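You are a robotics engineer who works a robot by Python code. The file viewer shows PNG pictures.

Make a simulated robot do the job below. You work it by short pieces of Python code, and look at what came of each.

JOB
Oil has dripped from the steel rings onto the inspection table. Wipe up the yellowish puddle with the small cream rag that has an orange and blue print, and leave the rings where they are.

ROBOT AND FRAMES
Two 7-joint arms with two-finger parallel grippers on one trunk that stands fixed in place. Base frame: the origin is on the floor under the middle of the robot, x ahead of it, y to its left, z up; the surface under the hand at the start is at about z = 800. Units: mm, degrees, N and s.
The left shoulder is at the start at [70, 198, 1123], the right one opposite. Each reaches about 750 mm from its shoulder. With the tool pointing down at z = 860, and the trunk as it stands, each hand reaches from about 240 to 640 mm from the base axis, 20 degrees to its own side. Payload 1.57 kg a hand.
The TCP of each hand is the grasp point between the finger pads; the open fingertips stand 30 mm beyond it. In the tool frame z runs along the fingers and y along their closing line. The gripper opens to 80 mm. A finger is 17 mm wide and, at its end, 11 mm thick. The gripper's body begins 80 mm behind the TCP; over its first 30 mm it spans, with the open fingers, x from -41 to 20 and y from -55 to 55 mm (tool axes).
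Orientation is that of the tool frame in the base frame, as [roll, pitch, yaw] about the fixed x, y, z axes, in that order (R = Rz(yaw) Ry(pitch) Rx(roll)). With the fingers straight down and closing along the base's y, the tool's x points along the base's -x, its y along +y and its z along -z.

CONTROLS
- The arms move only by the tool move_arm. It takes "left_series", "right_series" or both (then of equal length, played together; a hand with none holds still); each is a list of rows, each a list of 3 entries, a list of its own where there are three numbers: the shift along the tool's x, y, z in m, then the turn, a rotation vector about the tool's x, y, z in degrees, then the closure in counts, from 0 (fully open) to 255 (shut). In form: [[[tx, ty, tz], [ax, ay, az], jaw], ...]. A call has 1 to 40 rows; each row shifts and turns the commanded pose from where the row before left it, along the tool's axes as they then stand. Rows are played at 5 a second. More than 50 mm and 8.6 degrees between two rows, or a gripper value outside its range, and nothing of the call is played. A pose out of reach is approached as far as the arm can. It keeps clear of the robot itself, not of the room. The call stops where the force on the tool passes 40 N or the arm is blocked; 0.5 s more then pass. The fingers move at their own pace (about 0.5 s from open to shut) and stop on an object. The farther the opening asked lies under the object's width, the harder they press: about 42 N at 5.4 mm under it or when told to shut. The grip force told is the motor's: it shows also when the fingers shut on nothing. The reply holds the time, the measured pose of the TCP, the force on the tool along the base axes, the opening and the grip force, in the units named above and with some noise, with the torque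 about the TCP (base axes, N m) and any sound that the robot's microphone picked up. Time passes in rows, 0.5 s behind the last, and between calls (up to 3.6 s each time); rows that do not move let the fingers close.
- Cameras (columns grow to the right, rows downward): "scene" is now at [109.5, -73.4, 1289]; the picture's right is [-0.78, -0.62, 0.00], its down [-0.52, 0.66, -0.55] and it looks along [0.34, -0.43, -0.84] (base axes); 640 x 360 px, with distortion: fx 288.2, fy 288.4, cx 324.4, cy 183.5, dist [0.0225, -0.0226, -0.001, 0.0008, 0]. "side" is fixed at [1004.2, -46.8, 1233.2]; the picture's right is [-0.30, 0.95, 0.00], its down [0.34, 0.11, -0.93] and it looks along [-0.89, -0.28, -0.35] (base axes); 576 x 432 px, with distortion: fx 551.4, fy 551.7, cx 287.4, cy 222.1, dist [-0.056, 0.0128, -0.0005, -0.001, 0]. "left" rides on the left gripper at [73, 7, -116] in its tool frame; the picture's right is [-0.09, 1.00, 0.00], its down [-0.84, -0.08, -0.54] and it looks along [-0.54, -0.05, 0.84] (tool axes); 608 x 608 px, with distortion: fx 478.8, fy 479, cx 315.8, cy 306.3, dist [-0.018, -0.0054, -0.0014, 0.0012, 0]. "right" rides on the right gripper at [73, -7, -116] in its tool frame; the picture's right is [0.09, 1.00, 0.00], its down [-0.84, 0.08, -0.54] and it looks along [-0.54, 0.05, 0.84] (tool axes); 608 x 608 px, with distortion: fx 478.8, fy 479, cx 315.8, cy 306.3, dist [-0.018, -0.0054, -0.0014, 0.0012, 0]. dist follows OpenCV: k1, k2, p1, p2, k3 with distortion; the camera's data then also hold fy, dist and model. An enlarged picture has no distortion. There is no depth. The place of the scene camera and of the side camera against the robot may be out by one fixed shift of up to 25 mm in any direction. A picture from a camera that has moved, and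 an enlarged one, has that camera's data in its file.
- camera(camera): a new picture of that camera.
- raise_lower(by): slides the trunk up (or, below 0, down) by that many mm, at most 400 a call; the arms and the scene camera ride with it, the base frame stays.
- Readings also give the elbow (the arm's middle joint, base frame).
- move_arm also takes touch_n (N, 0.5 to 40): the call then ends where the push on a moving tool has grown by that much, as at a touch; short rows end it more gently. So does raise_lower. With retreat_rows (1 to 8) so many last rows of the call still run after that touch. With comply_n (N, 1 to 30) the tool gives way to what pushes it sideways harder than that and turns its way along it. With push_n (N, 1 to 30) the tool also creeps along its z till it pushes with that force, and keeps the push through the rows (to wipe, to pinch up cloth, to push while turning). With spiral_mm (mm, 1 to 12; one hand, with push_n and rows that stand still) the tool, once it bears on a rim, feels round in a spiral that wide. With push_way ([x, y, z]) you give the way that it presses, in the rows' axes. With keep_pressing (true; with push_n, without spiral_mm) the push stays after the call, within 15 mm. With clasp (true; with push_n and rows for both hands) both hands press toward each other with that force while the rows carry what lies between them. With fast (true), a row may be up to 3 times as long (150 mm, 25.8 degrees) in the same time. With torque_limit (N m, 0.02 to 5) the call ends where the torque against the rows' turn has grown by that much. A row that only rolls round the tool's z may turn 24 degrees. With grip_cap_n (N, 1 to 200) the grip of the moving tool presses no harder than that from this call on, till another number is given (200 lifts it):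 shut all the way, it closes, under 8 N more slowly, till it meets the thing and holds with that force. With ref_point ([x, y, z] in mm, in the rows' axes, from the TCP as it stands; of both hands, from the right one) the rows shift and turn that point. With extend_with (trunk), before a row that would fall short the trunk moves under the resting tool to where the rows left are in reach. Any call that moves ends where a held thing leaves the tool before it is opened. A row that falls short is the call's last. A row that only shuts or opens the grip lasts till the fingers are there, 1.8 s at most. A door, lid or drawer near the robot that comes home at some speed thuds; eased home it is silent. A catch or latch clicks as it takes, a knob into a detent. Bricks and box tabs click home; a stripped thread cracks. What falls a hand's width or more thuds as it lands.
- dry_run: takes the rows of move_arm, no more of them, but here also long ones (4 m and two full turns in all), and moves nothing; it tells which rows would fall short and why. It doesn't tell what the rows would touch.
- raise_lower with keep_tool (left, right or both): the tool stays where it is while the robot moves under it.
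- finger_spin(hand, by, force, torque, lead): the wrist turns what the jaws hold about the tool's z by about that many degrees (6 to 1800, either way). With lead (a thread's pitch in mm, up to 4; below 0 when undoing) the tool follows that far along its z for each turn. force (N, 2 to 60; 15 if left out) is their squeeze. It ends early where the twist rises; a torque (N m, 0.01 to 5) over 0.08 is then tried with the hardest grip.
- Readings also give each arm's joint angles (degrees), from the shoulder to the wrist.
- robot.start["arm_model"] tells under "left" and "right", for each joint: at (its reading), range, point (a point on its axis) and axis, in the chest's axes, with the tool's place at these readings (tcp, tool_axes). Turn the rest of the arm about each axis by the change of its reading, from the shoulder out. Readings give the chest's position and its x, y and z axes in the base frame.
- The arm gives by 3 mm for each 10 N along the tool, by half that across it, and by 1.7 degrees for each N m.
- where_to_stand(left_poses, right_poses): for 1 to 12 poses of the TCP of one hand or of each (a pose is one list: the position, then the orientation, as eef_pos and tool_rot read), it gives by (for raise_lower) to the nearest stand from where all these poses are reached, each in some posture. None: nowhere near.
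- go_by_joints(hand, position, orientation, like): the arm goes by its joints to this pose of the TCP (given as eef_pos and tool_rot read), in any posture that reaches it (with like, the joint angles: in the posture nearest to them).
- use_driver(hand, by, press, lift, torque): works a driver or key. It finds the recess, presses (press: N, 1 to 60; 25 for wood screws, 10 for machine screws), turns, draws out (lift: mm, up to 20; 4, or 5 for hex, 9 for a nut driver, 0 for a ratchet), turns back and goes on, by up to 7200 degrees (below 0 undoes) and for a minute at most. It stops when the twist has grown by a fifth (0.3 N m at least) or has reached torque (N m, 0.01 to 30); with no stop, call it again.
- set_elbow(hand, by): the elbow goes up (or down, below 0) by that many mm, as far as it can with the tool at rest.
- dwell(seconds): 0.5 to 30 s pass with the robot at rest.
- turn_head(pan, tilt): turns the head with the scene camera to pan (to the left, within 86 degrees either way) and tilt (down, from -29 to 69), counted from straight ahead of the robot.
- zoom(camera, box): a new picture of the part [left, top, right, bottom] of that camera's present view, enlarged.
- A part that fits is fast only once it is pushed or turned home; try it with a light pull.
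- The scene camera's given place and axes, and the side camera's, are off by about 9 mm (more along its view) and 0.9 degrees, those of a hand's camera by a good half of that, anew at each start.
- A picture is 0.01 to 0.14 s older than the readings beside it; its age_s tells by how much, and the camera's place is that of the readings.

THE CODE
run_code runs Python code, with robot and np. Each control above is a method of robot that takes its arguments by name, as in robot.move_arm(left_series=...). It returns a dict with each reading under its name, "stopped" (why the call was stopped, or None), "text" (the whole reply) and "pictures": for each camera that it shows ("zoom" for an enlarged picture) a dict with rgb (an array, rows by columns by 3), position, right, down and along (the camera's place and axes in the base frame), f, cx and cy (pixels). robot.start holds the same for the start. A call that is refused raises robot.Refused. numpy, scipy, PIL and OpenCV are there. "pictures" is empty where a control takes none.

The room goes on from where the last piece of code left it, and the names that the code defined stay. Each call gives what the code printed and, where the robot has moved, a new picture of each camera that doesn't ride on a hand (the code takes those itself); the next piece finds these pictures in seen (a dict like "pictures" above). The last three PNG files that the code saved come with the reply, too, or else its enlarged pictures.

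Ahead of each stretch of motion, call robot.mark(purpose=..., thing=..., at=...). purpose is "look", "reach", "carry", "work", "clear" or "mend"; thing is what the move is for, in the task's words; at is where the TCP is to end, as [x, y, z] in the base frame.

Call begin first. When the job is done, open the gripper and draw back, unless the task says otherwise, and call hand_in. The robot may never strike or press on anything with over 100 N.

Request:
begin()

```text
The code runs in /workdir/runs/start0.
clock: 0.0
left_eef_pos: [488.6, -61.5, 1102.9]
left_tool_rot: [179.9, 0.0, -179.9]
left_contact_force: [0.1, -0.7, -0.3]
left_wrist_torque: [0.01, 0.01, -0.05]
left_opening: 79.9
left_grasp_force: 0.1
left_joint angles: [104.0, -7.2, -66.8, 56.2, 90.1, -115.3, 66.3]
left_elbow: [303.8, 143.0, 1193.1]
right_eef_pos: [370.3, -383.0, 1003.7]
right_tool_rot: [-179.9, 0.0, 179.9]
right_contact_force: [-0.3, 0.2, -0.3]
right_wrist_torque: [0.0, -0.03, 0.01]
right_opening: 79.8
right_grasp_force: 0.1
right_joint angles: [17.4, 106.9, -6.4, 120.9, 109.7, -91.4, 27.7]
right_elbow: [75.3, -438.3, 1195.9]
trunk travel left (down, up): [-697.0, 243.0]
chest position: [2.6, -2.9, 1123.0]
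chest axes: [[1.0, 0.0002, -0.0024], [-0.0002, 1.0, 0.0016], [0.0024, -0.0016, 1.0]]
head pan, tilt: [-51.6, 56.8]
at 0 s; pictures: scene, side
```

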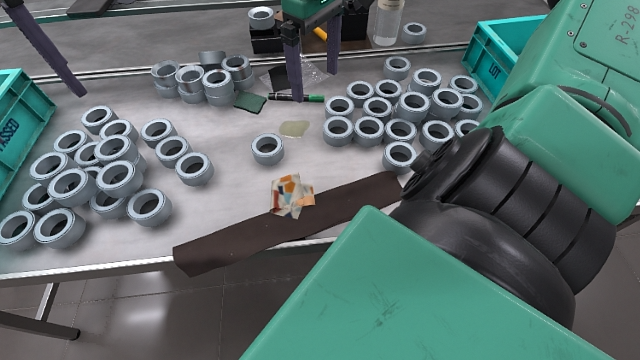

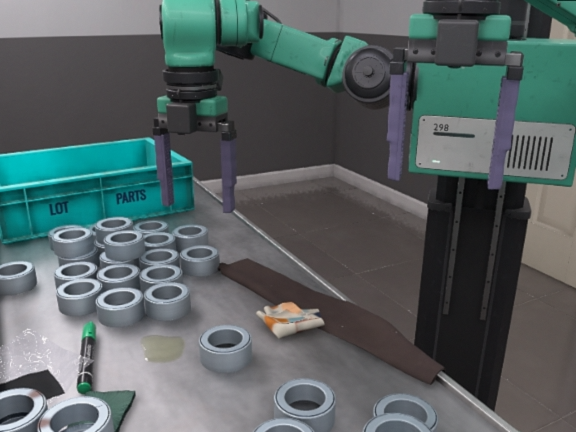

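```python
from PIL import Image
import cv2
print(robot.start.keys())
for k,p in robot.start['pictures'].items():
    print(k,{a:b for a,b in p.items() if a!='rgb'})
z1=robot.zoom(camera='scene',box=[230,100,350,230])['pictures']['zoom']
z2=robot.zoom(camera='side',box=[120,270,340,400])['pictures']['zoom']
r0=robot.camera(camera='right')['pictures']['right']
for n,p in [('z1',z1),('z2',z2),('r0',r0)]:
    Image.fromarray(p['rgb']).save(n+'.png'); print(n,p['rgb'].shape,{a:b for a,b in p.items() if a!='rgb'})
```

```text
dict_keys(['stopped', 'text', 'clock', 'left_eef_pos', 'left_tool_rot', 'left_contact_force', 'left_wrist_torque', 'left_opening', 'left_grasp_force', 'left_joint angles', 'left_elbow', 'right_eef_pos', 'right_tool_rot', 'right_contact_force', 'right_wrist_torque', 'right_opening', 'right_grasp_force', 'right_joint angles', 'right_elbow', 'trunk travel left (down, up)', 'chest position', 'chest axes', 'head pan, tilt', 'pictures', 'arm_model'])
scene {'position': array([ 109.5,  -73.4, 1289. ]), 'right': array([-0.7837, -0.6212,  0.0009]), 'down': array([-0.5209,  0.6565, -0.5456]), 'along': array([ 0.3383, -0.428 , -0.8381]), 'f': 288.2, 'cx': 324.4, 'cy': 183.5, 'fy': 288.4, 'dist': array([ 0.0225, -0.0226, -0.001 ,  0.0008,  0.    ]), 'model': 'radial', 'age_s': 0.043}
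right {'position': array([ 296.9, -387.7, 1118.8]), 'right': array([-0.0909,  0.9959,  0.001 ]), 'down': array([0.8368, 0.0759, 0.5423]), 'along': array([ 0.54  ,  0.0502, -0.8401]), 'f': 478.8, 'cx': 315.8, 'cy': 306.3, 'fy': 479.0, 'dist': array([-0.018 , -0.0054, -0.0014,  0.0012,  0.    ]), 'model': 'radial', 'age_s': 0.022}
left {'position': array([ 419.1,  -54.6, 1220.9]), 'right': array([0.0889, 0.996 , 0.0013]), 'down': array([ 0.8376, -0.0755,  0.5411]), 'along': array([ 0.5391, -0.047 , -0.841 ]), 'f': 478.8, 'cx': 315.8, 'cy': 306.3, 'fy': 479.0, 'dist': array([-0.018 , -0.0054, -0.0014,  0.0012,  0.    ]), 'model': 'radial', 'age_s': 0.014}
side {'position': array([1004.2,  -46.8, 1233.2]), 'right': array([-0.3033,  0.9529,  0.    ]), 'down': array([ 0.3381,  0.1076, -0.9349]), 'along': array([-0.8909, -0.2835, -0.3548]), 'f': 551.4, 'cx': 287.4, 'cy': 222.1, 'fy': 551.7, 'dist': array([-0.056 ,  0.0128, -0.0005, -0.001 ,  0.    ]), 'model': 'radial', 'age_s': 0.086}
z1 (358, 640, 3) {'position': array([ 109.5,  -73.4, 1289. ]), 'right': array([-0.7837, -0.6212,  0.0009]), 'down': array([-0.5209,  0.6565, -0.5456]), 'along': array([ 0.3383, -0.428 , -0.8381]), 'f': 796.7, 'cx': 414.8, 'cy': 229.9, 'age_s': 0.043}
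z2 (435, 576, 3) {'position': array([1004.2,  -46.8, 1233.2]), 'right': array([-0.3033,  0.9529,  0.    ]), 'down': array([ 0.3381,  0.1076, -0.9349]), 'along': array([-0.8909, -0.2835, -0.3548]), 'f': 1430.5, 'cx': 438.3, 'cy': -77.9, 'age_s': 0.086}
r0 (608, 608, 3) {'position': array([ 296.9, -387.7, 1118.8]), 'right': array([-0.0909,  0.9959,  0.001 ]), 'down': array([0.8368, 0.0759, 0.5423]), 'along': array([ 0.54  ,  0.0502, -0.8401]), 'f': 478.8, 'cx': 315.8, 'cy': 306.3, 'fy': 479.0, 'dist': array([-0.018 , -0.0054, -0.0014,  0.0012,  0.    ]), 'model': 'radial', 'age_s': 0.022}
at 0 s; pictures: z1.png, z2.png, r0.png
```

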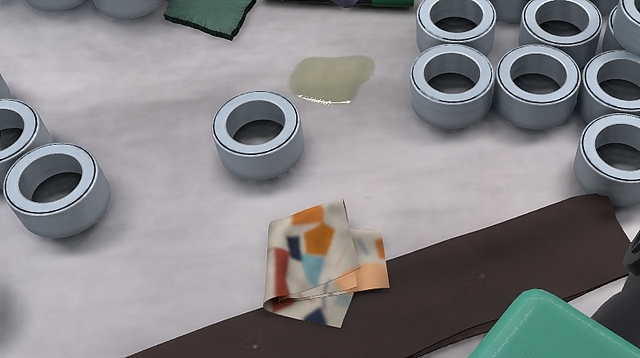

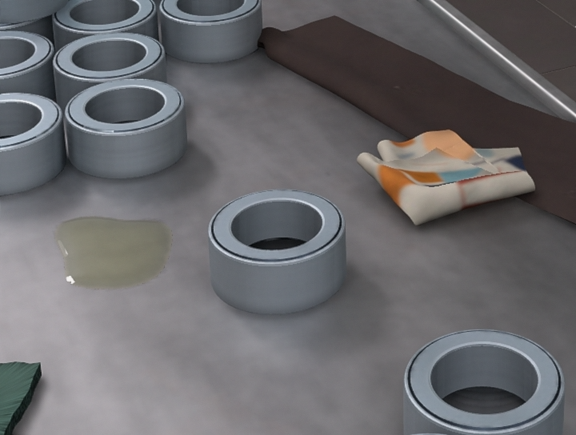

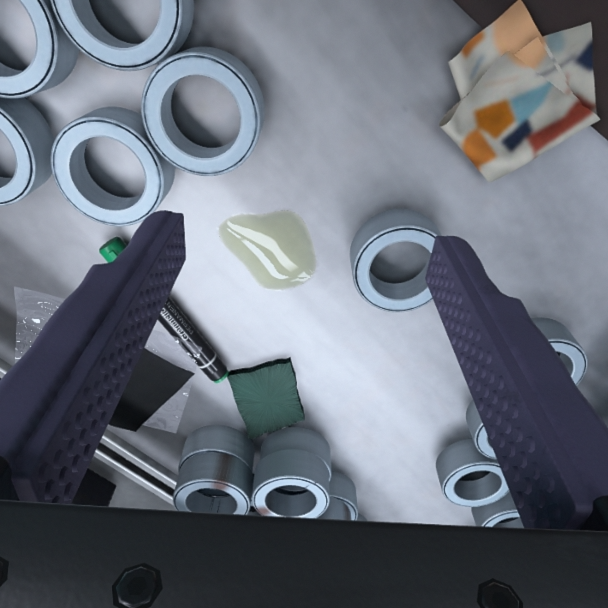

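```python
z3=robot.zoom(camera='scene',box=[255,165,335,225])['pictures']['zoom']
z4=robot.zoom(camera='side',box=[240,285,340,355])['pictures']['zoom']
z5=robot.zoom(camera='right',box=[420,0,608,188])['pictures']['zoom']
l0=robot.camera(camera='left')['pictures']['left']
for n,p in [('z3',z3),('z4',z4),('z5',z5)]:
    Image.fromarray(p['rgb']).save(n+'.png'); print(n,p['rgb'].shape,{a:b for a,b in p.items() if a!='rgb'})
```

```text
z3 (358, 640, 3) {'position': array([ 109.5,  -73.4, 1289. ]), 'right': array([-0.7837, -0.6212,  0.0009]), 'down': array([-0.5209,  0.6565, -0.5456]), 'along': array([ 0.3383, -0.428 , -0.8381]), 'f': 1722.3, 'cx': 495.3, 'cy': 110.2, 'age_s': 0.043}
z4 (435, 576, 3) {'position': array([1004.2,  -46.8, 1233.2]), 'right': array([-0.3033,  0.9529,  0.    ]), 'down': array([ 0.3381,  0.1076, -0.9349]), 'along': array([-0.8909, -0.2835, -0.3548]), 'f': 3163.9, 'cx': 272.6, 'cy': -345.9, 'age_s': 0.086}
z5 (608, 608, 3) {'position': array([ 296.9, -387.7, 1118.8]), 'right': array([-0.0909,  0.9959,  0.001 ]), 'down': array([0.8368, 0.0759, 0.5423]), 'along': array([ 0.54  ,  0.0502, -0.8401]), 'f': 1517.0, 'cx': -330.3, 'cy': 982.7, 'age_s': 0.022}
at 0 s; pictures: z3.png, z4.png, z5.png
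```

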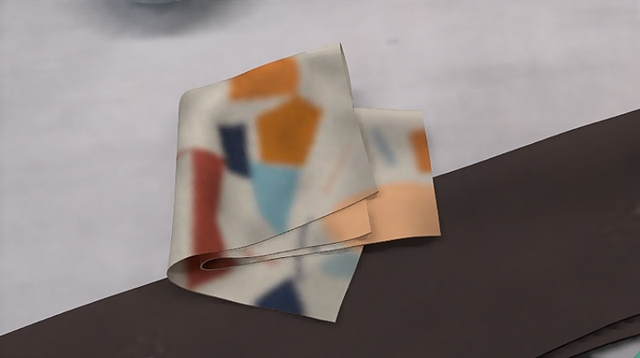

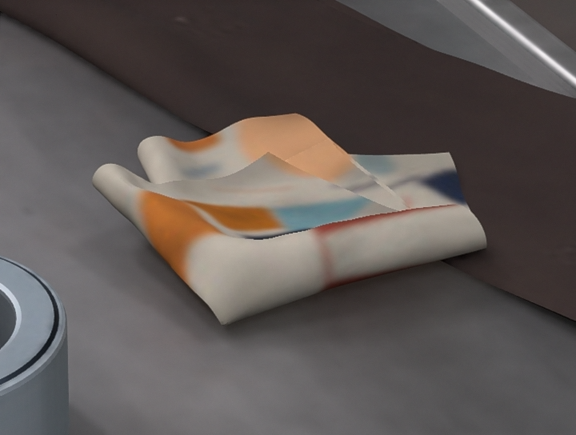

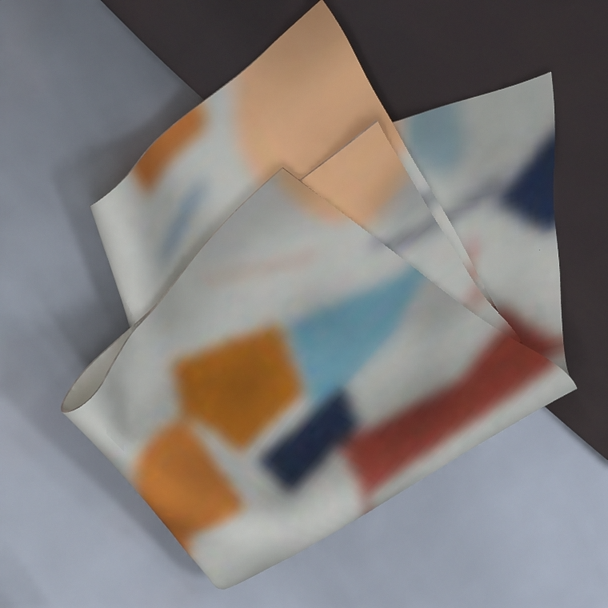

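```python
Image.fromarray(l0['rgb']).save('l0.png')
s0=robot.start['pictures']['scene']; d0=robot.start['pictures']['side']
Image.fromarray(s0['rgb']).resize((1280,720),Image.LANCZOS).save('s0.png')
print(robot.start['arm_model'])
```

```text
{'left': {'at': [104.0, -7.16, -66.81, 56.18, 90.09, -115.29, 66.31], 'range': [[-66.0, 170.0], [-23.0, 147.0], [-147.0, 147.0], [2.0, 144.0], [-164.0, 164.0], [-115.0, 115.0], [-172.0, 172.0]], 'point': [[67.3, 135.4, 0.2], [67.3, 200.2, 0.1], [139.4, 190.9, 18.3], [301.9, 143.8, 70.6], [360.5, 79.7, 110.0], [483.5, -57.4, 193.5], [483.7, -57.5, 138.5]], 'axis': [[0.0, -1.0, 0.0016], [-0.2442, 0.0016, 0.9697], [-0.9622, 0.1242, -0.2425], [0.1768, -0.3923, -0.9027], [-0.3634, 0.8263, -0.4303], [-0.915, -0.4035, -0.0022], [-0.0034, 0.0022, 1.0]], 'slides': [False, False, False, False, False, False, False], 'tcp': [484.2, -57.9, -16.5], 'tool_axes': [[-1.0, -0.0019, -0.0034], [-0.0019, 1.0, -0.0022], [0.0034, -0.0022, -1.0]]}, 'right': {'at': [17.43, 106.87, -6.44, 120.92, 109.66, -91.38, 27.71], 'range': [[-66.0, 170.0], [-23.0, 147.0], [-147.0, 147.0], [2.0, 144.0], [-164.0, 164.0], [-115.0, 115.0], [-172.0, 172.0]], 'point': [[67.3, -131.7, 0.7], [67.3, -196.5, 0.8], [60.7, -268.2, 21.6], [72.7, -436.4, 75.8], [165.4, -417.3, 87.7], [363.7, -378.3, 93.1], [363.9, -378.4, 38.1]], 'axis': [[0.0, -1.0, 0.0016], [-0.9534, -0.0005, -0.3018], [-0.0876, -0.9565, 0.2782], [-0.1801, 0.2899, 0.94], [0.8855, 0.4638, 0.0266], [0.4638, -0.8859, 0.0043], [0.0042, -0.0026, -1.0]], 'slides': [False, False, False, False, False, False, False], 'tcp': [364.6, -378.8, -116.9], 'tool_axes': [[-1.0, 0.0014, -0.0042], [0.0014, 1.0, -0.0026], [0.0042, -0.0026, -1.0]]}}
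at 0 s; pictures: l0.png, s0.png
```

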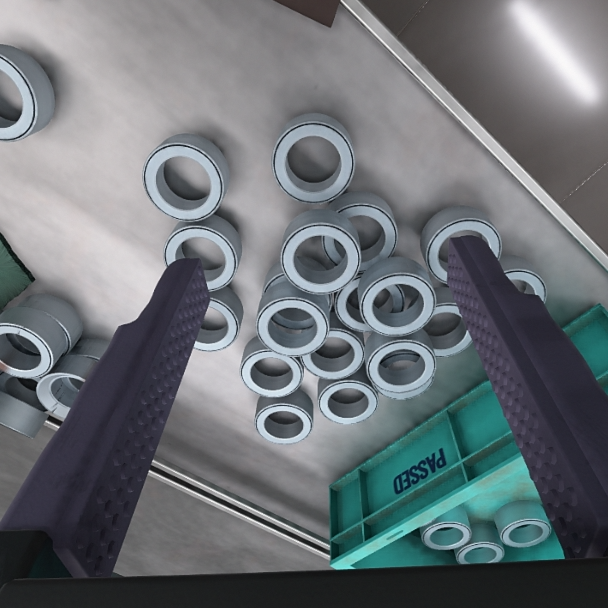

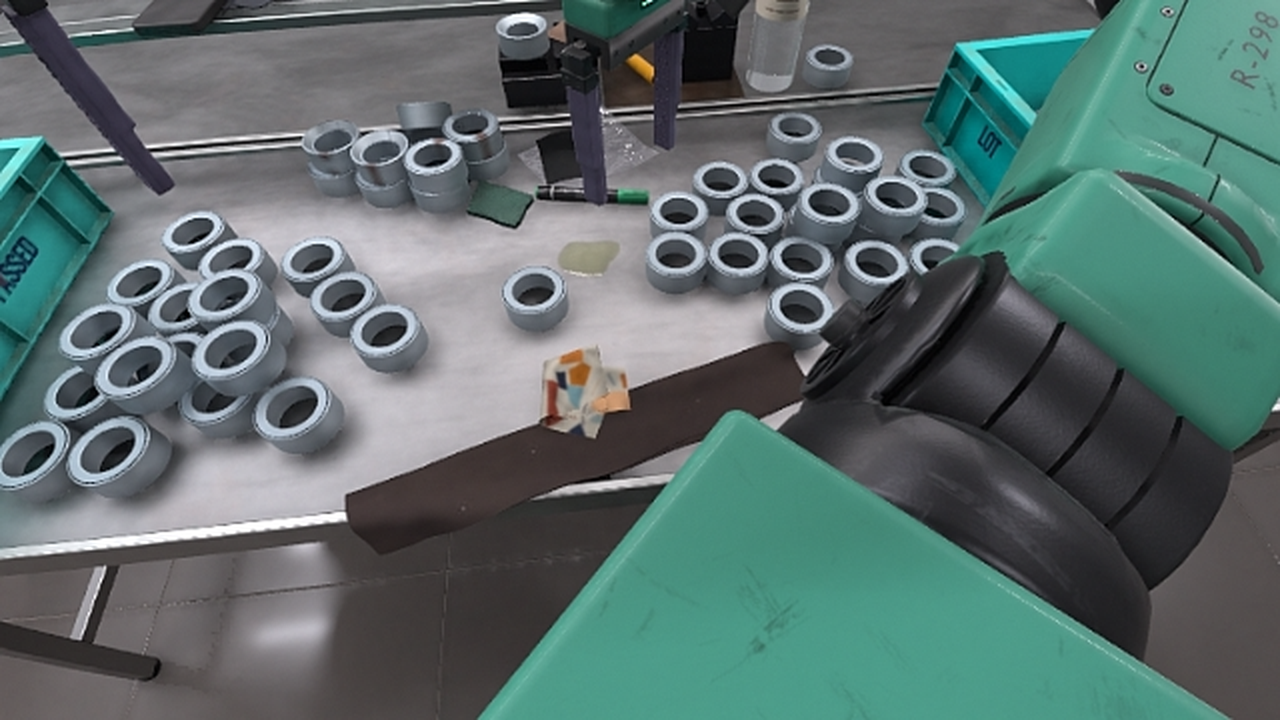

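```python
def ray(p,u,v):
    fy=p.get('fy',p['f'])
    if 'dist' in p:
        K=np.array([[p['f'],0,p['cx']],[0,fy,p['cy']],[0,0,1.]])
        x,y=cv2.undistortPoints(np.array([[[u,v]]],float),K,np.array(p['dist'],float))[0,0]
    else: x,y=(u-p['cx'])/p['f'],(v-p['cy'])/fy
    d=x*np.array(p['right'])+y*np.array(p['down'])+np.array(p['along'])
    return np.array(p['position'],float),d/np.linalg.norm(d)
def onz(p,u,v,z):
    o,d=ray(p,u,v); return o+d*(z-o[2])/d[2]
def tri(*obs):
    A=np.zeros((3,3));b=np.zeros(3);rs=[ray(*o) for o in obs]
    for o,d in rs:
        M=np.eye(3)-np.outer(d,d);A+=M;b+=M@o
    X=np.linalg.solve(A,b)
    return X.round(1),[round(float(np.linalg.norm(np.cross(X-o,d))),1) for o,d in rs]
def proj(p,X):
    X=np.atleast_2d(X).astype(float)-p['position']
    c=np.stack([X@p['right'],X@p['down'],X@p['along']],1)
    fy=p.get('fy',p['f'])
    K=np.array([[p['f'],0,p['cx']],[0,fy,p['cy']],[0,0,1.]])
    return cv2.projectPoints(c,np.zeros(3),np.zeros(3),K,np.array(p.get('dist',np.zeros(5)),float))[0][:,0]
np.set_printoptions(suppress=True,precision=1)
F={'peach corner':[(z3,440,236),(z4,300,114),(z5,323,0)],
'bottom corner':[(z3,335,322),(z4,450,153),(z5,551,72)],
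'top corner':[(z3,378,191),(z4,268,152),(z5,283,168)],
'fold corner':[(z3,182,93),(z4,223,323),(z5,222,588)],
'fold end':[(z3,168,272),(z4,485,240),(z5,576,388)],
'orange end':[(z3,340,43),(z4,96,176),(z5,63,409)],
'peach end':[(z3,423,111),(z4,140,146),(z5,92,206)],
'puddle':[(z1,332,79),(z2,113,252),(r0,272,246)],
'ring':[(z1,256,122),(z2,277,224),(r0,398,269)],
}
for k,o in F.items(): print(k,tri(*o),tri(o[0],o[2]),tri(o[1],o[2]),tri(o[0],o[1]))
def ortho(p,z,x0=200,x1=560,y0=-540,y1=-140,s=2):
    # image: up = +x, left=+y
    xs=np.arange(x1,x0,-1/s);ys=np.arange(y1,y0,-1/s)
    X,Y=np.meshgrid(xs,ys,indexing='ij')
    uv=proj(p,np.stack([X.ravel(),Y.ravel(),np.full(X.size,z)],1)).reshape(X.shape+(2,)).astype(np.float32)
    im=cv2.remap(p['rgb'],uv[...,0],uv[...,1],cv2.INTER_CUBIC)
    for x in range(int(np.ceil(x0/50)*50),x1,50):
        r=int((x1-x)*s);cv2.line(im,(0,r),(im.shape[1],r),(255,255,0),1);cv2.putText(im,str(x),(2,r-2),0,0.4,(255,0,0))
    for y in range(int(np.ceil(y0/50)*50),y1,50):
        c=int((y1-y)*s);cv2.line(im,(c,0),(c,im.shape[0]),(255,255,0),1);cv2.putText(im,str(y),(c+2,12),0,0.4,(255,0,0))
    return im
Image.fromarray(ortho(r0,800)).save('o1.png');Image.fromarray(ortho(s0,800)).save('o2.png');Image.fromarray(ortho(d0,800)).save('o3.png')
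```

```text
peach corner (array([ 285.3, -271.3,  811.9]), [2.5, 4.2, 5.3]) (array([ 287.6, -273.1,  803.9]), [1.8, 1.8]) (array([ 284.2, -272.6,  812.2]), [4.6, 4.6]) (array([ 285.1, -267.8,  815.3]), [0.1, 0.1])
bottom corner (array([ 291.8, -227.9,  810.9]), [1.9, 4.3, 5.2]) (array([ 294.2, -229.1,  803.7]), [1.5, 1.5]) (array([ 290.8, -228.9,  810.9]), [4.6, 4.6]) (array([ 291.5, -224.8,  814.4]), [0.3, 0.3])
top corner (array([ 310.6, -271.4,  814. ]), [2.9, 3.6, 5.0]) (array([ 313.4, -272.7,  805.5]), [1.8, 1.8]) (array([ 309.7, -273. ,  814.6]), [4.0, 4.0]) (array([ 310.4, -268.2,  817. ]), [0.8, 0.8])
fold corner (array([ 387. , -259.4,  811.7]), [2.0, 4.0, 5.0]) (array([ 391.1, -260.9,  804. ]), [1.4, 1.4]) (array([ 385.8, -260.5,  811.6]), [4.3, 4.3]) (array([ 386.4, -256.2,  814.4]), [0.4, 0.4])
fold end (array([ 341.1, -206.1,  817.4]), [1.3, 4.1, 4.7]) (array([ 344. , -207.1,  811. ]), [1.0, 1.0]) (array([ 340.4, -206.9,  817.3]), [4.3, 4.3]) (array([ 340.3, -203.6,  820.4]), [0.6, 0.6])
orange end (array([ 352.8, -303.4,  824.4]), [3.8, 3.5, 5.4]) (array([ 357.1, -305.2,  813.9]), [2.0, 2.0]) (array([ 351.4, -305.5,  825.4]), [4.0, 4.0]) (array([ 352.6, -299.6,  827.2]), [1.3, 1.3])
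peach end (array([ 319.1, -304. ,  814.7]), [3.2, 3.6, 5.2]) (array([ 322.4, -305.9,  804.7]), [1.4, 1.4]) (array([ 318.5, -305.7,  816. ]), [4.1, 4.1]) (array([ 318.5, -300.5,  817.3]), [1.1, 1.1])
puddle (array([ 450.3, -400.8,  805.5]), [5.7, 2.5, 4.4]) (array([ 460. , -405.5,  788.9]), [2.1, 2.1]) (array([ 448.3, -403.7,  806.9]), [1.5, 1.5]) (array([ 451. , -397.3,  807.2]), [3.5, 3.5])
ring (array([ 444.2, -312. ,  835.4]), [5.1, 3.7, 6.4]) (array([ 454. , -314.3,  820.5]), [1.6, 1.6]) (array([ 442. , -315.1,  836.7]), [4.2, 4.2]) (array([ 443.7, -307.7,  838.2]), [2.2, 2.2])
at 0 s; pictures: o1.png, o2.png, o3.png
```

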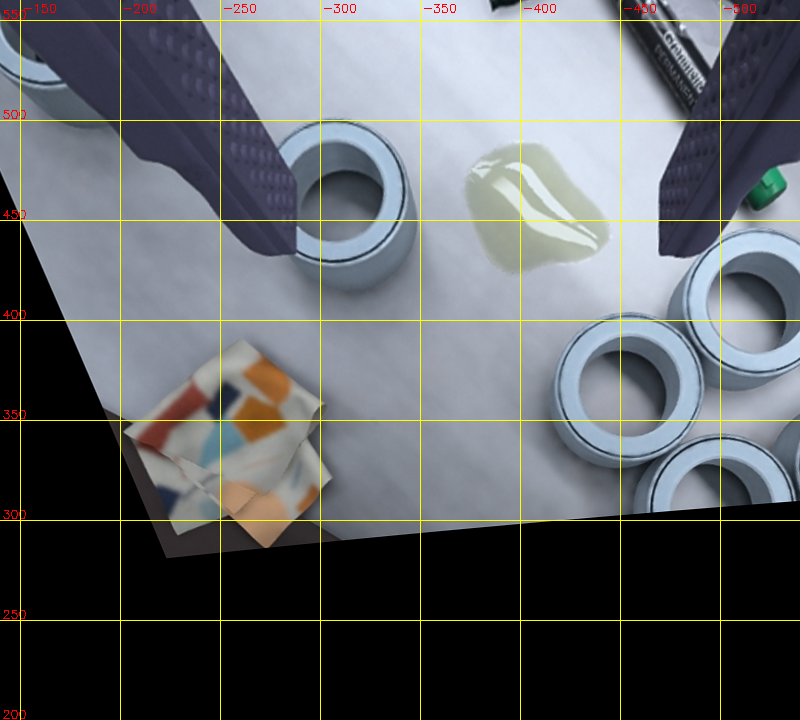

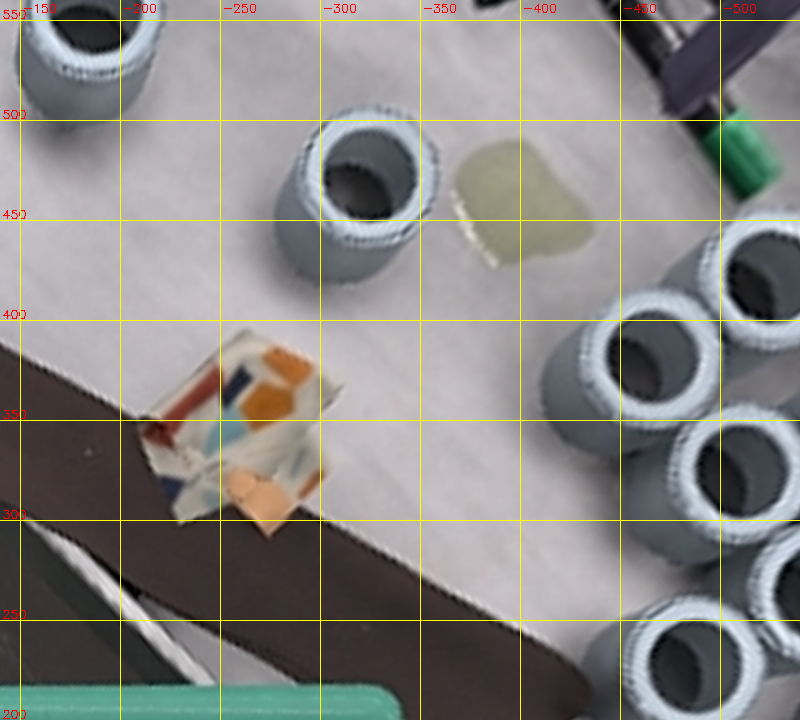

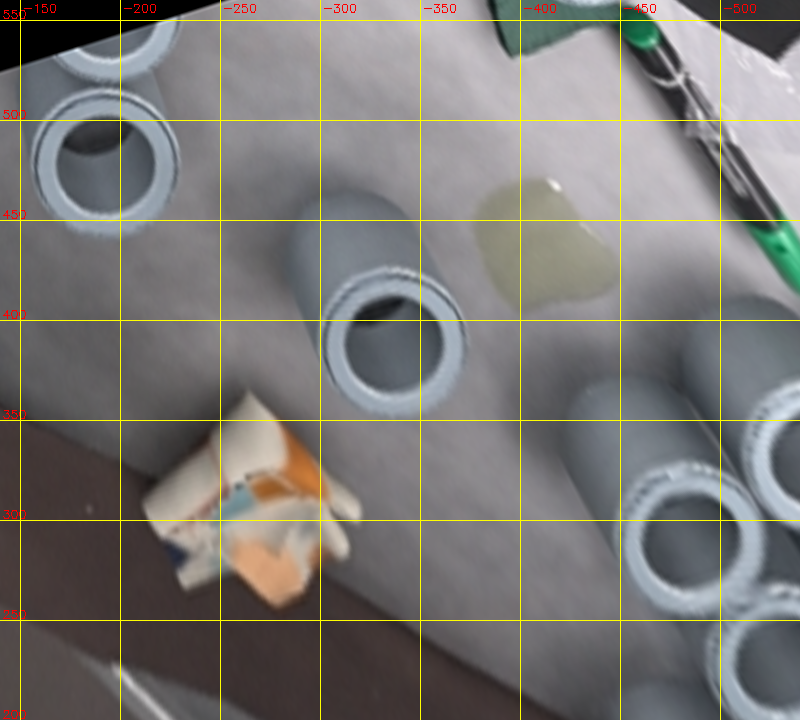

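```python
from scipy.spatial.transform import Rotation as Rot
state={'r':robot.start}
def Rm(rpy): return Rot.from_euler('xyz',rpy,degrees=True)
def Rdown(yaw): return Rm([180,0,180+yaw])
def jaw(mm): return int(round(255*(1-mm/80)))
def cur():
    r=state['r']; return np.array(r['right_eef_pos'],float),Rm(r['right_tool_rot'])
def rows_from(poses,p0=None,R0=None):
    p,R=cur()
    if p0 is not None:p=np.array(p0,float)
    if R0 is not None:R=R0
    rows=[]
    for q,Q,j in poses:
        q=np.array(q,float)
        rows.append([(R.inv().apply(q-p)/1000).tolist(),(R.inv()*Q).as_rotvec(degrees=True).tolist(),int(j)])
        p,R=q,Q
    return rows
def bez(ctrl,n,R1,j0,j1,R0=None):
    from math import comb
    p,R=cur()
    if R0 is not None:R=R0
    C=np.array([p]+list(ctrl),float);m=len(C)-1
    T=np.linspace(0,1,400);P=sum(comb(m,i)*((1-T)**(m-i)*T**i)[:,None]*C[i] for i in range(m+1))
    L=np.r_[0,np.cumsum(np.linalg.norm(np.diff(P,axis=0),axis=1))]
    rv=(R.inv()*R1).as_rotvec();out=[]
    for k in range(1,n+1):
        t=k/n;s=t*t*(3-2*t)
        q=np.array([np.interp(s*L[-1],L,P[:,i]) for i in range(3)])
        out.append((q,R*Rot.from_rotvec(rv*s),round(j0+(j1-j0)*s)))
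    return out
def go(rows,**k):
    r=robot.move_arm(right_series=rows,**k);state['r']=r
    print('stopped',r['stopped'],{a:b for a,b in r.items() if a.startswith('right_') or a in('clock',)})
    extra=[l for l in r['text'].split('\n') if not l.startswith(('left_','right_','clock','trunk','chest','head'))]
    print(extra)
    return r
def save(p,n): Image.fromarray(p['rgb'] if isinstance(p,dict) else p).save(n+'.png')
rows=rows_from(bez([(346,-262,960),(344,-259,880)],10,Rdown(0),0,jaw(46)))
d=robot.dry_run(right_series=rows+[[[0,0,0.05],[0,0,0],108]]);print(d['text'])
print(robot.where_to_stand(right_poses=[[344,-259,828,180,0,180],[490,-400,828,180,0,150],[440,-450,828,180,0,150],[420,-380,828,180,0,150]])['text'])
```

```text
every row is in reach
by: -100.0
at 0 s; pictures: scene, side
```

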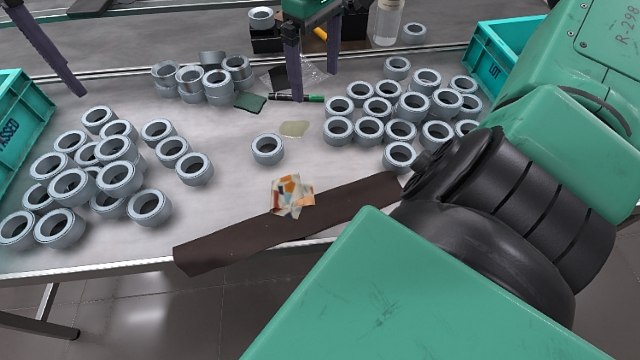

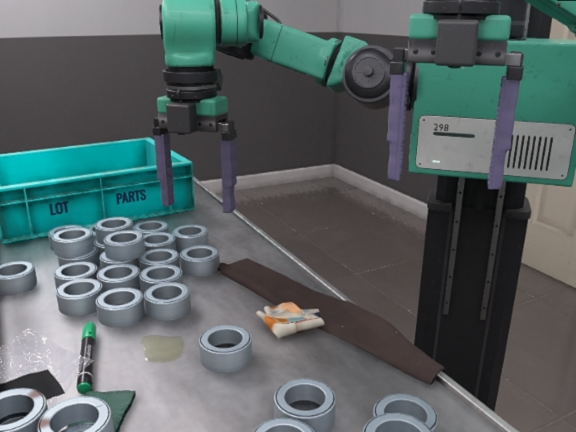

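```python
for P in [[344,-259,828,180,0,180],[490,-400,828,180,0,150],[440,-450,828,180,0,150],[420,-380,828,180,0,150],[490,-400,828,180,0,180],[490,-440,828,180,0,150]]:
    print(P,robot.where_to_stand(right_poses=[P])['text'])
for yaw in (0,-30,-45):
    W=[((344,-259,880),Rdown(0),108),((344,-259,828),Rdown(0),108),((344,-259,900),Rdown(0),255),((420,-380,900),Rdown(yaw),255),((420,-380,828),Rdown(yaw),255),((500,-390,828),Rdown(yaw),255),((490,-440,828),Rdown(yaw),255),((440,-450,828),Rdown(yaw),255),((420,-390,828),Rdown(yaw),255)]
    print(yaw,robot.dry_run(right_series=rows_from(W))['text'])
```

```text
[344, -259, 828, 180, 0, 180] by: 0.0
[490, -400, 828, 180, 0, 150] by: -100.0
[440, -450, 828, 180, 0, 150] by: -100.0
[420, -380, 828, 180, 0, 150] by: 0.0
[490, -400, 828, 180, 0, 180] by: -100.0
[490, -440, 828, 180, 0, 150] by: -100.0
0 every row is in reach
-30 every row is in reach
-45 every row is in reach
at 0 s; pictures: scene, side
```

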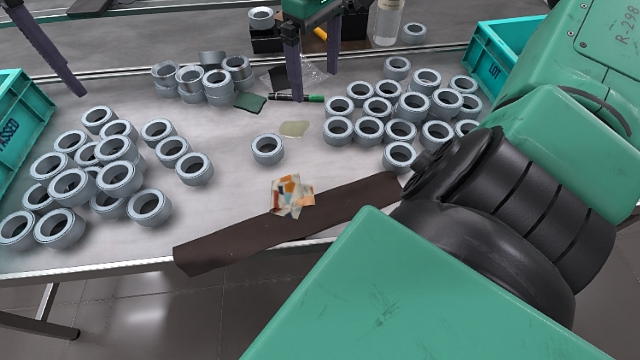

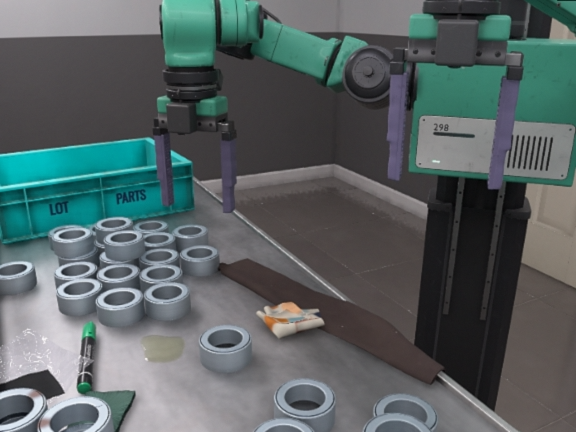

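```python
robot.mark(purpose='reach',thing='small cream rag',at=[344,-259,832])
r=go(rows)
r1=robot.camera(camera='right')['pictures']['right'];save(r1,'r1')
save(ortho(r1,805,260,460,-360,-160,4),'o1')
```

```text
stopped None {'clock': 3.0, 'right_eef_pos': [342.2, -257.4, 881.7], 'right_tool_rot': [179.8, 0.2, 179.9], 'right_contact_force': [-0.4, 0.8, 0.5], 'right_wrist_torque': [-0.04, -0.01, -0.02], 'right_opening': 47.3, 'right_grasp_force': 0.0, 'right_joint angles': [-19.3, 106.6, 8.9, 143.0, 90.6, -70.6, 57.2], 'right_elbow': [124.5, -438.0, 1185.9]}
["right joints allow a turn about the tool's z of: [110.0, -220.0]"]
at 3 s; pictures: scene, side, r1.png, o1.png
```

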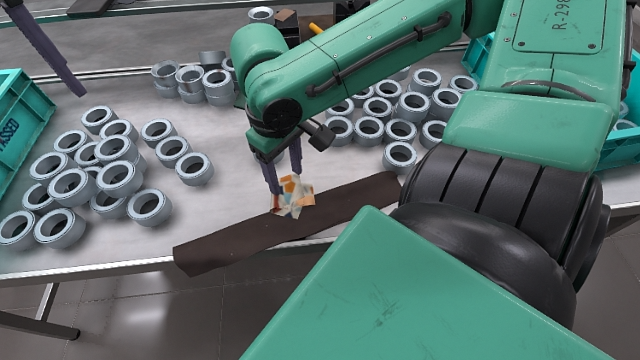

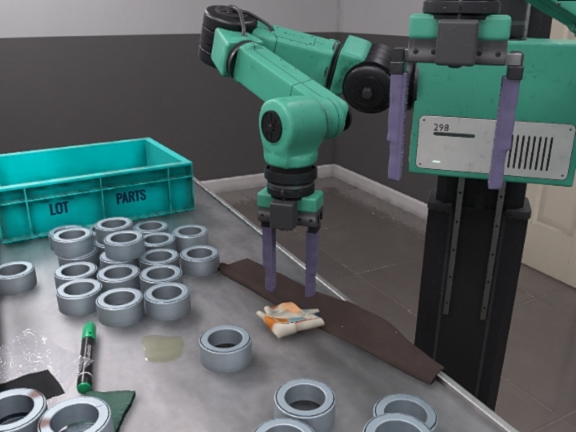

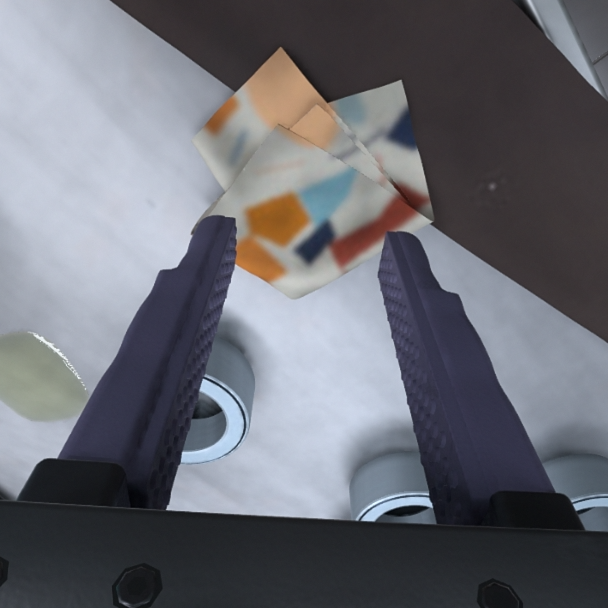

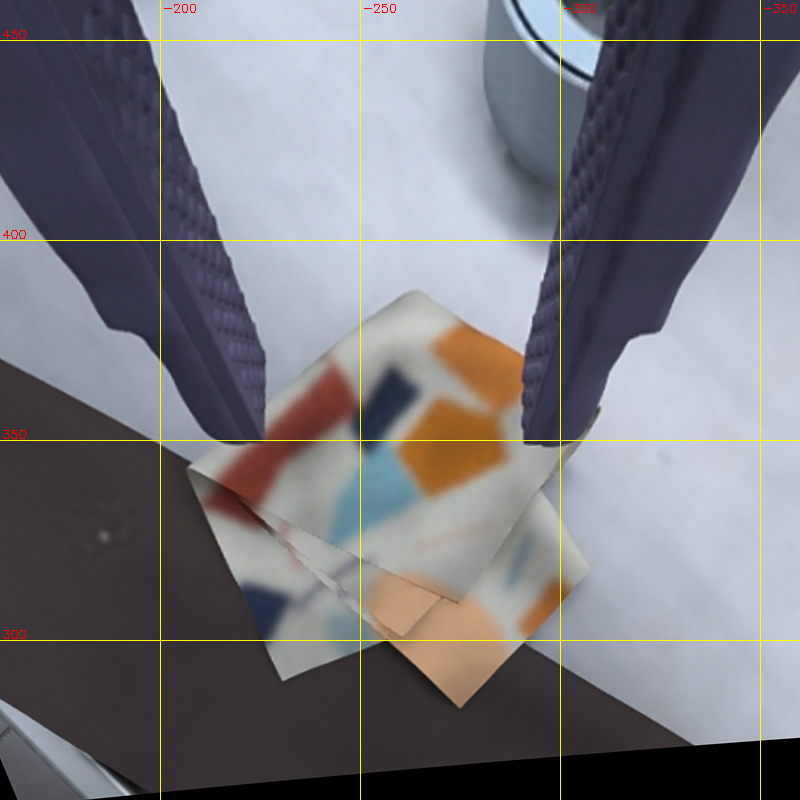

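```python
G={'peach corner':(281,47),'bottom corner':(401,80),'top corner':(279,124),'fold corner':(296,298),'fold end':(433,222),'peach end':(193,137)}
for k,uv in G.items(): print(k,tri(F[k][2],(r1,*uv)))
# table height by matching the puddle
ims=[]
for z in (790,795,800,805):
    a=ortho(r0,z,400,510,-450,-340,3);b=ortho(r1,z,400,510,-450,-340,3)
    ims.append(np.vstack([a,b]))
save(np.hstack(ims),'o1')
zs=robot.zoom(camera='side',box=[230,250,350,350])['pictures']['zoom']
im=zs['rgb'].copy()
p,R=cur()
for y in (-23.6-5.5,23.6+5.5):
    u,v=proj(zs,p+R.apply([0,y,30]))[0];cv2.circle(im,(int(u),int(v)),3,(255,0,0),-1)
save(im,'zs')
for y in (-23.6,23.6):
  for x in (-8.5,8.5): print(proj(r1,p+R.apply([x,y,30])))
```

```text
peach corner (array([ 284.7, -274.3,  803.6]), [1.4, 1.4])
bottom corner (array([ 291.7, -229.2,  801.1]), [1.2, 1.2])
top corner (array([ 310.7, -273.6,  804.1]), [1.2, 1.2])
fold corner (array([ 389.4, -261.7,  802.5]), [1.0, 1.0])
fold end (array([ 342.7, -207.2,  809. ]), [0.8, 0.8])
peach end (array([ 319.5, -306.9,  802.9]), [1.9, 1.9])
[[245.  277.1]]
[[245.6 231.7]]
[[380.1 287.7]]
[[388.5 243.6]]
at 3 s; pictures: o1.png, zs.png
```

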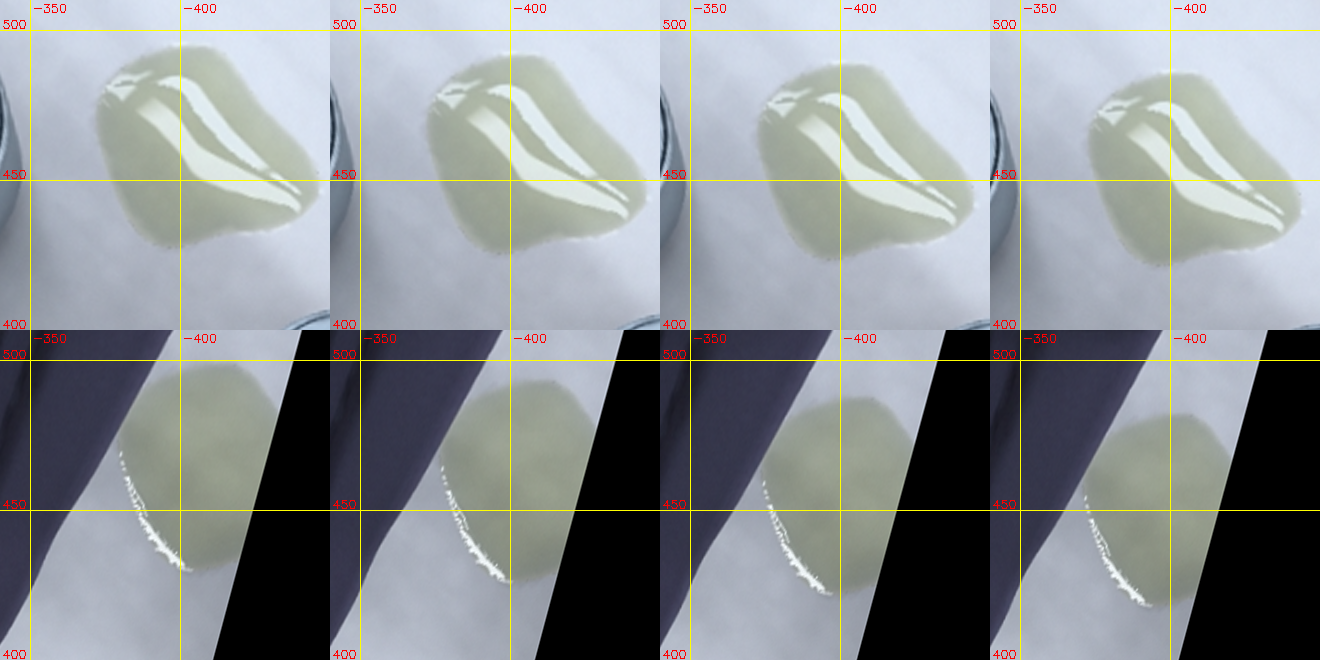

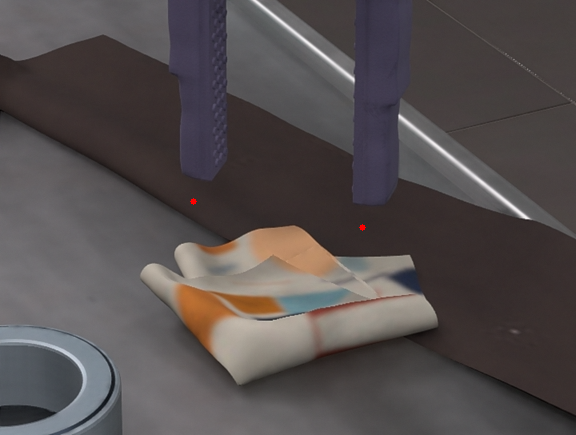

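```python
p0=np.array([344,-259,880.])
W=[((344+3*min(1,k/5),-259.5,880-5*k),Rdown(0),108) for k in range(1,9)]+[((347,-259.5,840-2.5*k),Rdown(0),108) for k in range(1,9)]
r=go(rows_from(W,p0,Rdown(0)),touch_n=3)
r2=robot.camera(camera='right')['pictures']['right'];save(r2,'r2')
save(robot.zoom(camera='side',box=[230,270,350,360])['pictures']['zoom'],'zs')
```

```text
stopped stopped in row 13 (right hand): the force on the tool changed by as much as was asked; the commanded pose now lies on the row's line, as far along as the tool got {'clock': 6.1, 'right_eef_pos': [344.7, -258.1, 833.9], 'right_tool_rot': [179.6, 0.1, 179.8], 'right_contact_force': [0.7, 0.6, 2.4], 'right_wrist_torque': [0.05, 0.01, -0.01], 'right_opening': 42.9, 'right_grasp_force': 0.3, 'right_joint angles': [-33.6, 110.8, 10.7, 140.1, 82.3, -60.7, 60.3], 'right_elbow': [144.9, -428.9, 1186.3]}
["right joints allow a turn about the tool's z of: [110.0, -230.0]", "stopped in row 13 (right hand): the force on the tool changed by as much as was asked; the commanded pose now lies on the row's line, as far along as the tool got"]
at 6 s; pictures: scene, side, r2.png, zs.png
```

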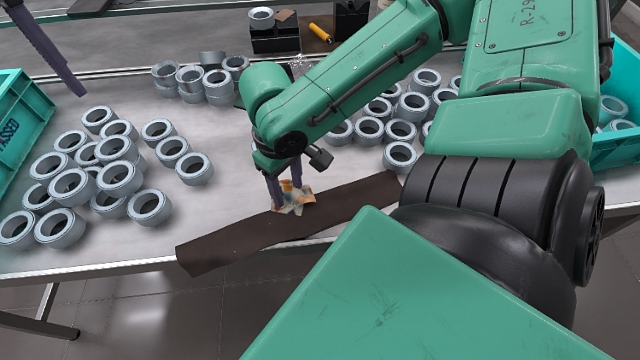

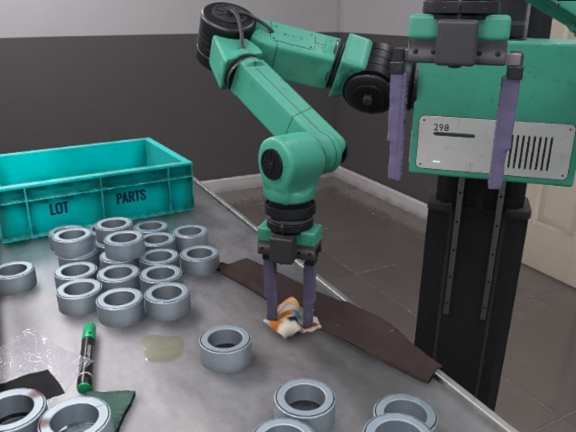

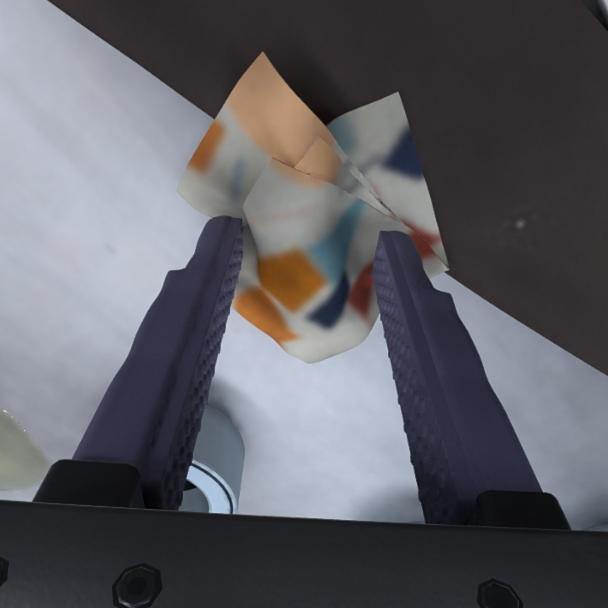

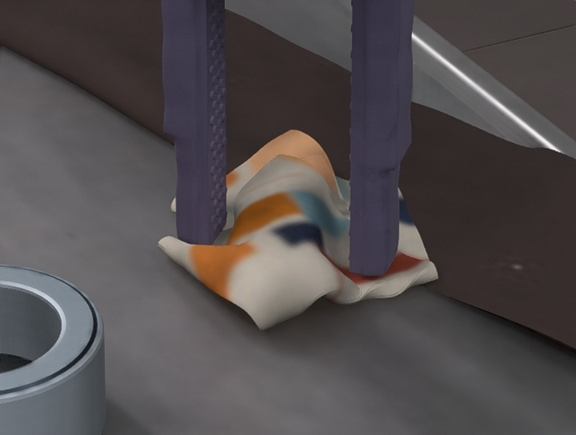

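```python
Z=[0,0,0]
r=go([[Z,Z,j] for j in (150,190,230,255,255)],push_n=4)
r3=robot.camera(camera='right')['pictures']['right'];save(r3,'r3')
save(robot.zoom(camera='side',box=[230,270,350,360])['pictures']['zoom'],'zs')
save(robot.zoom(camera='scene',box=[245,160,345,230])['pictures']['zoom'],'zc')
```

```text
stopped None {'clock': 8.6, 'right_eef_pos': [344.6, -257.8, 833.8], 'right_tool_rot': [179.7, 0.2, 179.8], 'right_contact_force': [1.1, -0.6, 2.4], 'right_mean force': [0.01, 0.47, 3.7], 'right_wrist_torque': [0.02, 0.0, 0.0], 'right_opening': 4.5, 'right_grasp_force': 41.5, 'right_joint angles': [-33.7, 110.9, 10.6, 140.2, 81.9, -60.6, 60.5], 'right_elbow': [144.9, -428.9, 1186.3]}
["right joints allow a turn about the tool's z of: [110.0, -230.0]"]
at 9 s; pictures: scene, side, r3.png, zs.png, zc.png
```

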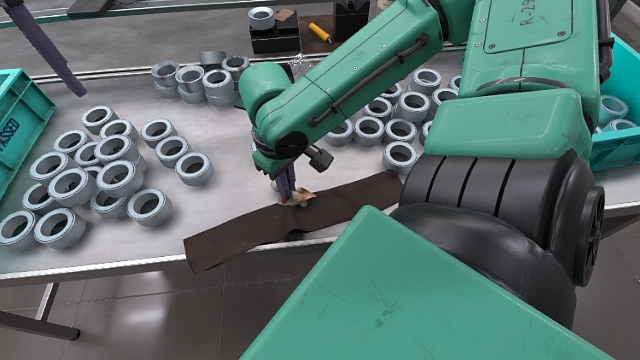

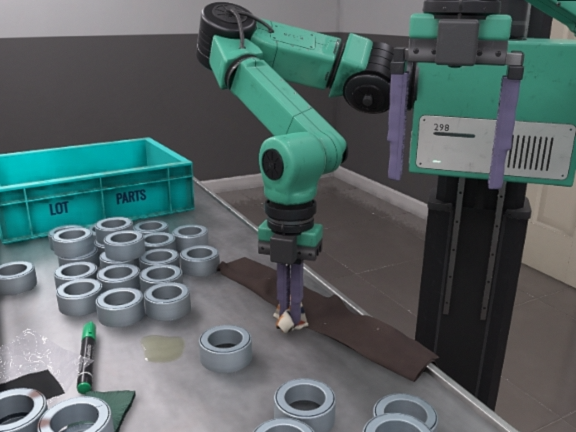

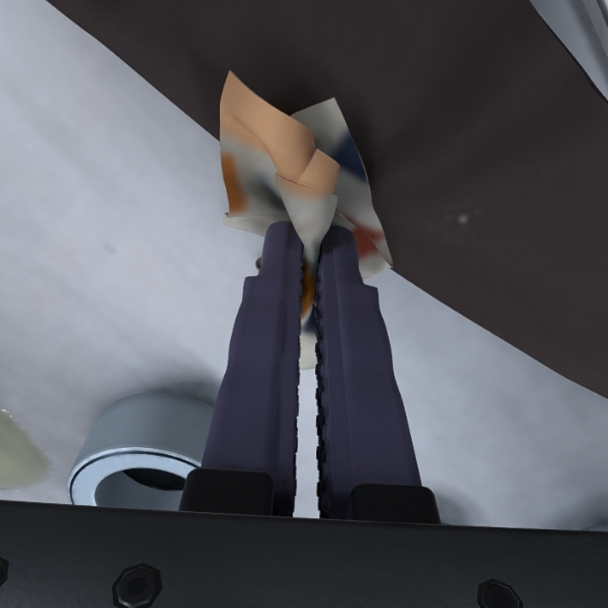

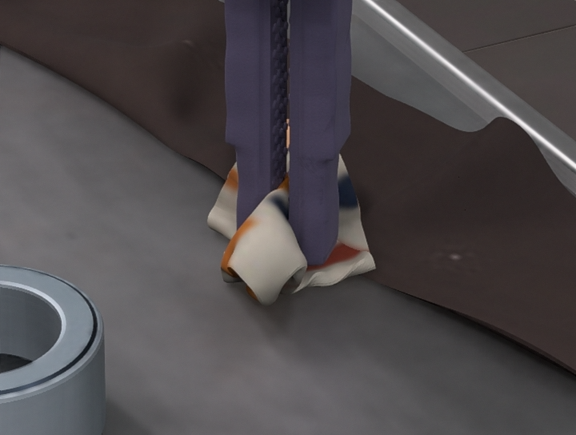

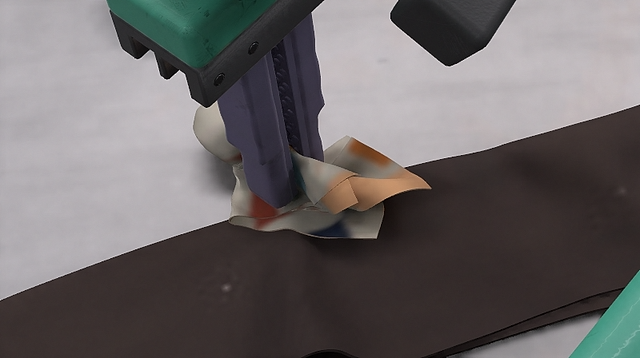

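```python
robot.mark(purpose='carry',thing='small cream rag',at=[425,-385,836])
p,R=cur()
r=go(rows_from([(p+np.array([dx,0,dz]),R,255) for dx,dz in ((0,3),(0.5,9),(1,17),(2,25),(3,30))]))
r4=robot.camera(camera='right')['pictures']['right'];save(r4,'r4')
save(robot.zoom(camera='side',box=[230,260,350,350])['pictures']['zoom'],'zs')
save(robot.zoom(camera='scene',box=[240,150,340,220])['pictures']['zoom'],'zc')
```

```text
stopped None {'clock': 10.1, 'right_eef_pos': [347.6, -258.7, 862.5], 'right_tool_rot': [179.8, 0.1, 179.8], 'right_contact_force': [-0.4, -0.2, 0.1], 'right_wrist_torque': [0.02, 0.02, -0.04], 'right_opening': 4.5, 'right_grasp_force': 42.3, 'right_joint angles': [-27.0, 109.6, 11.3, 141.0, 87.9, -65.6, 58.2], 'right_elbow': [135.8, -431.4, 1190.2]}
["right joints allow a turn about the tool's z of: [110.0, -230.0]"]
at 10 s; pictures: scene, side, r4.png, zs.png, zc.png
```

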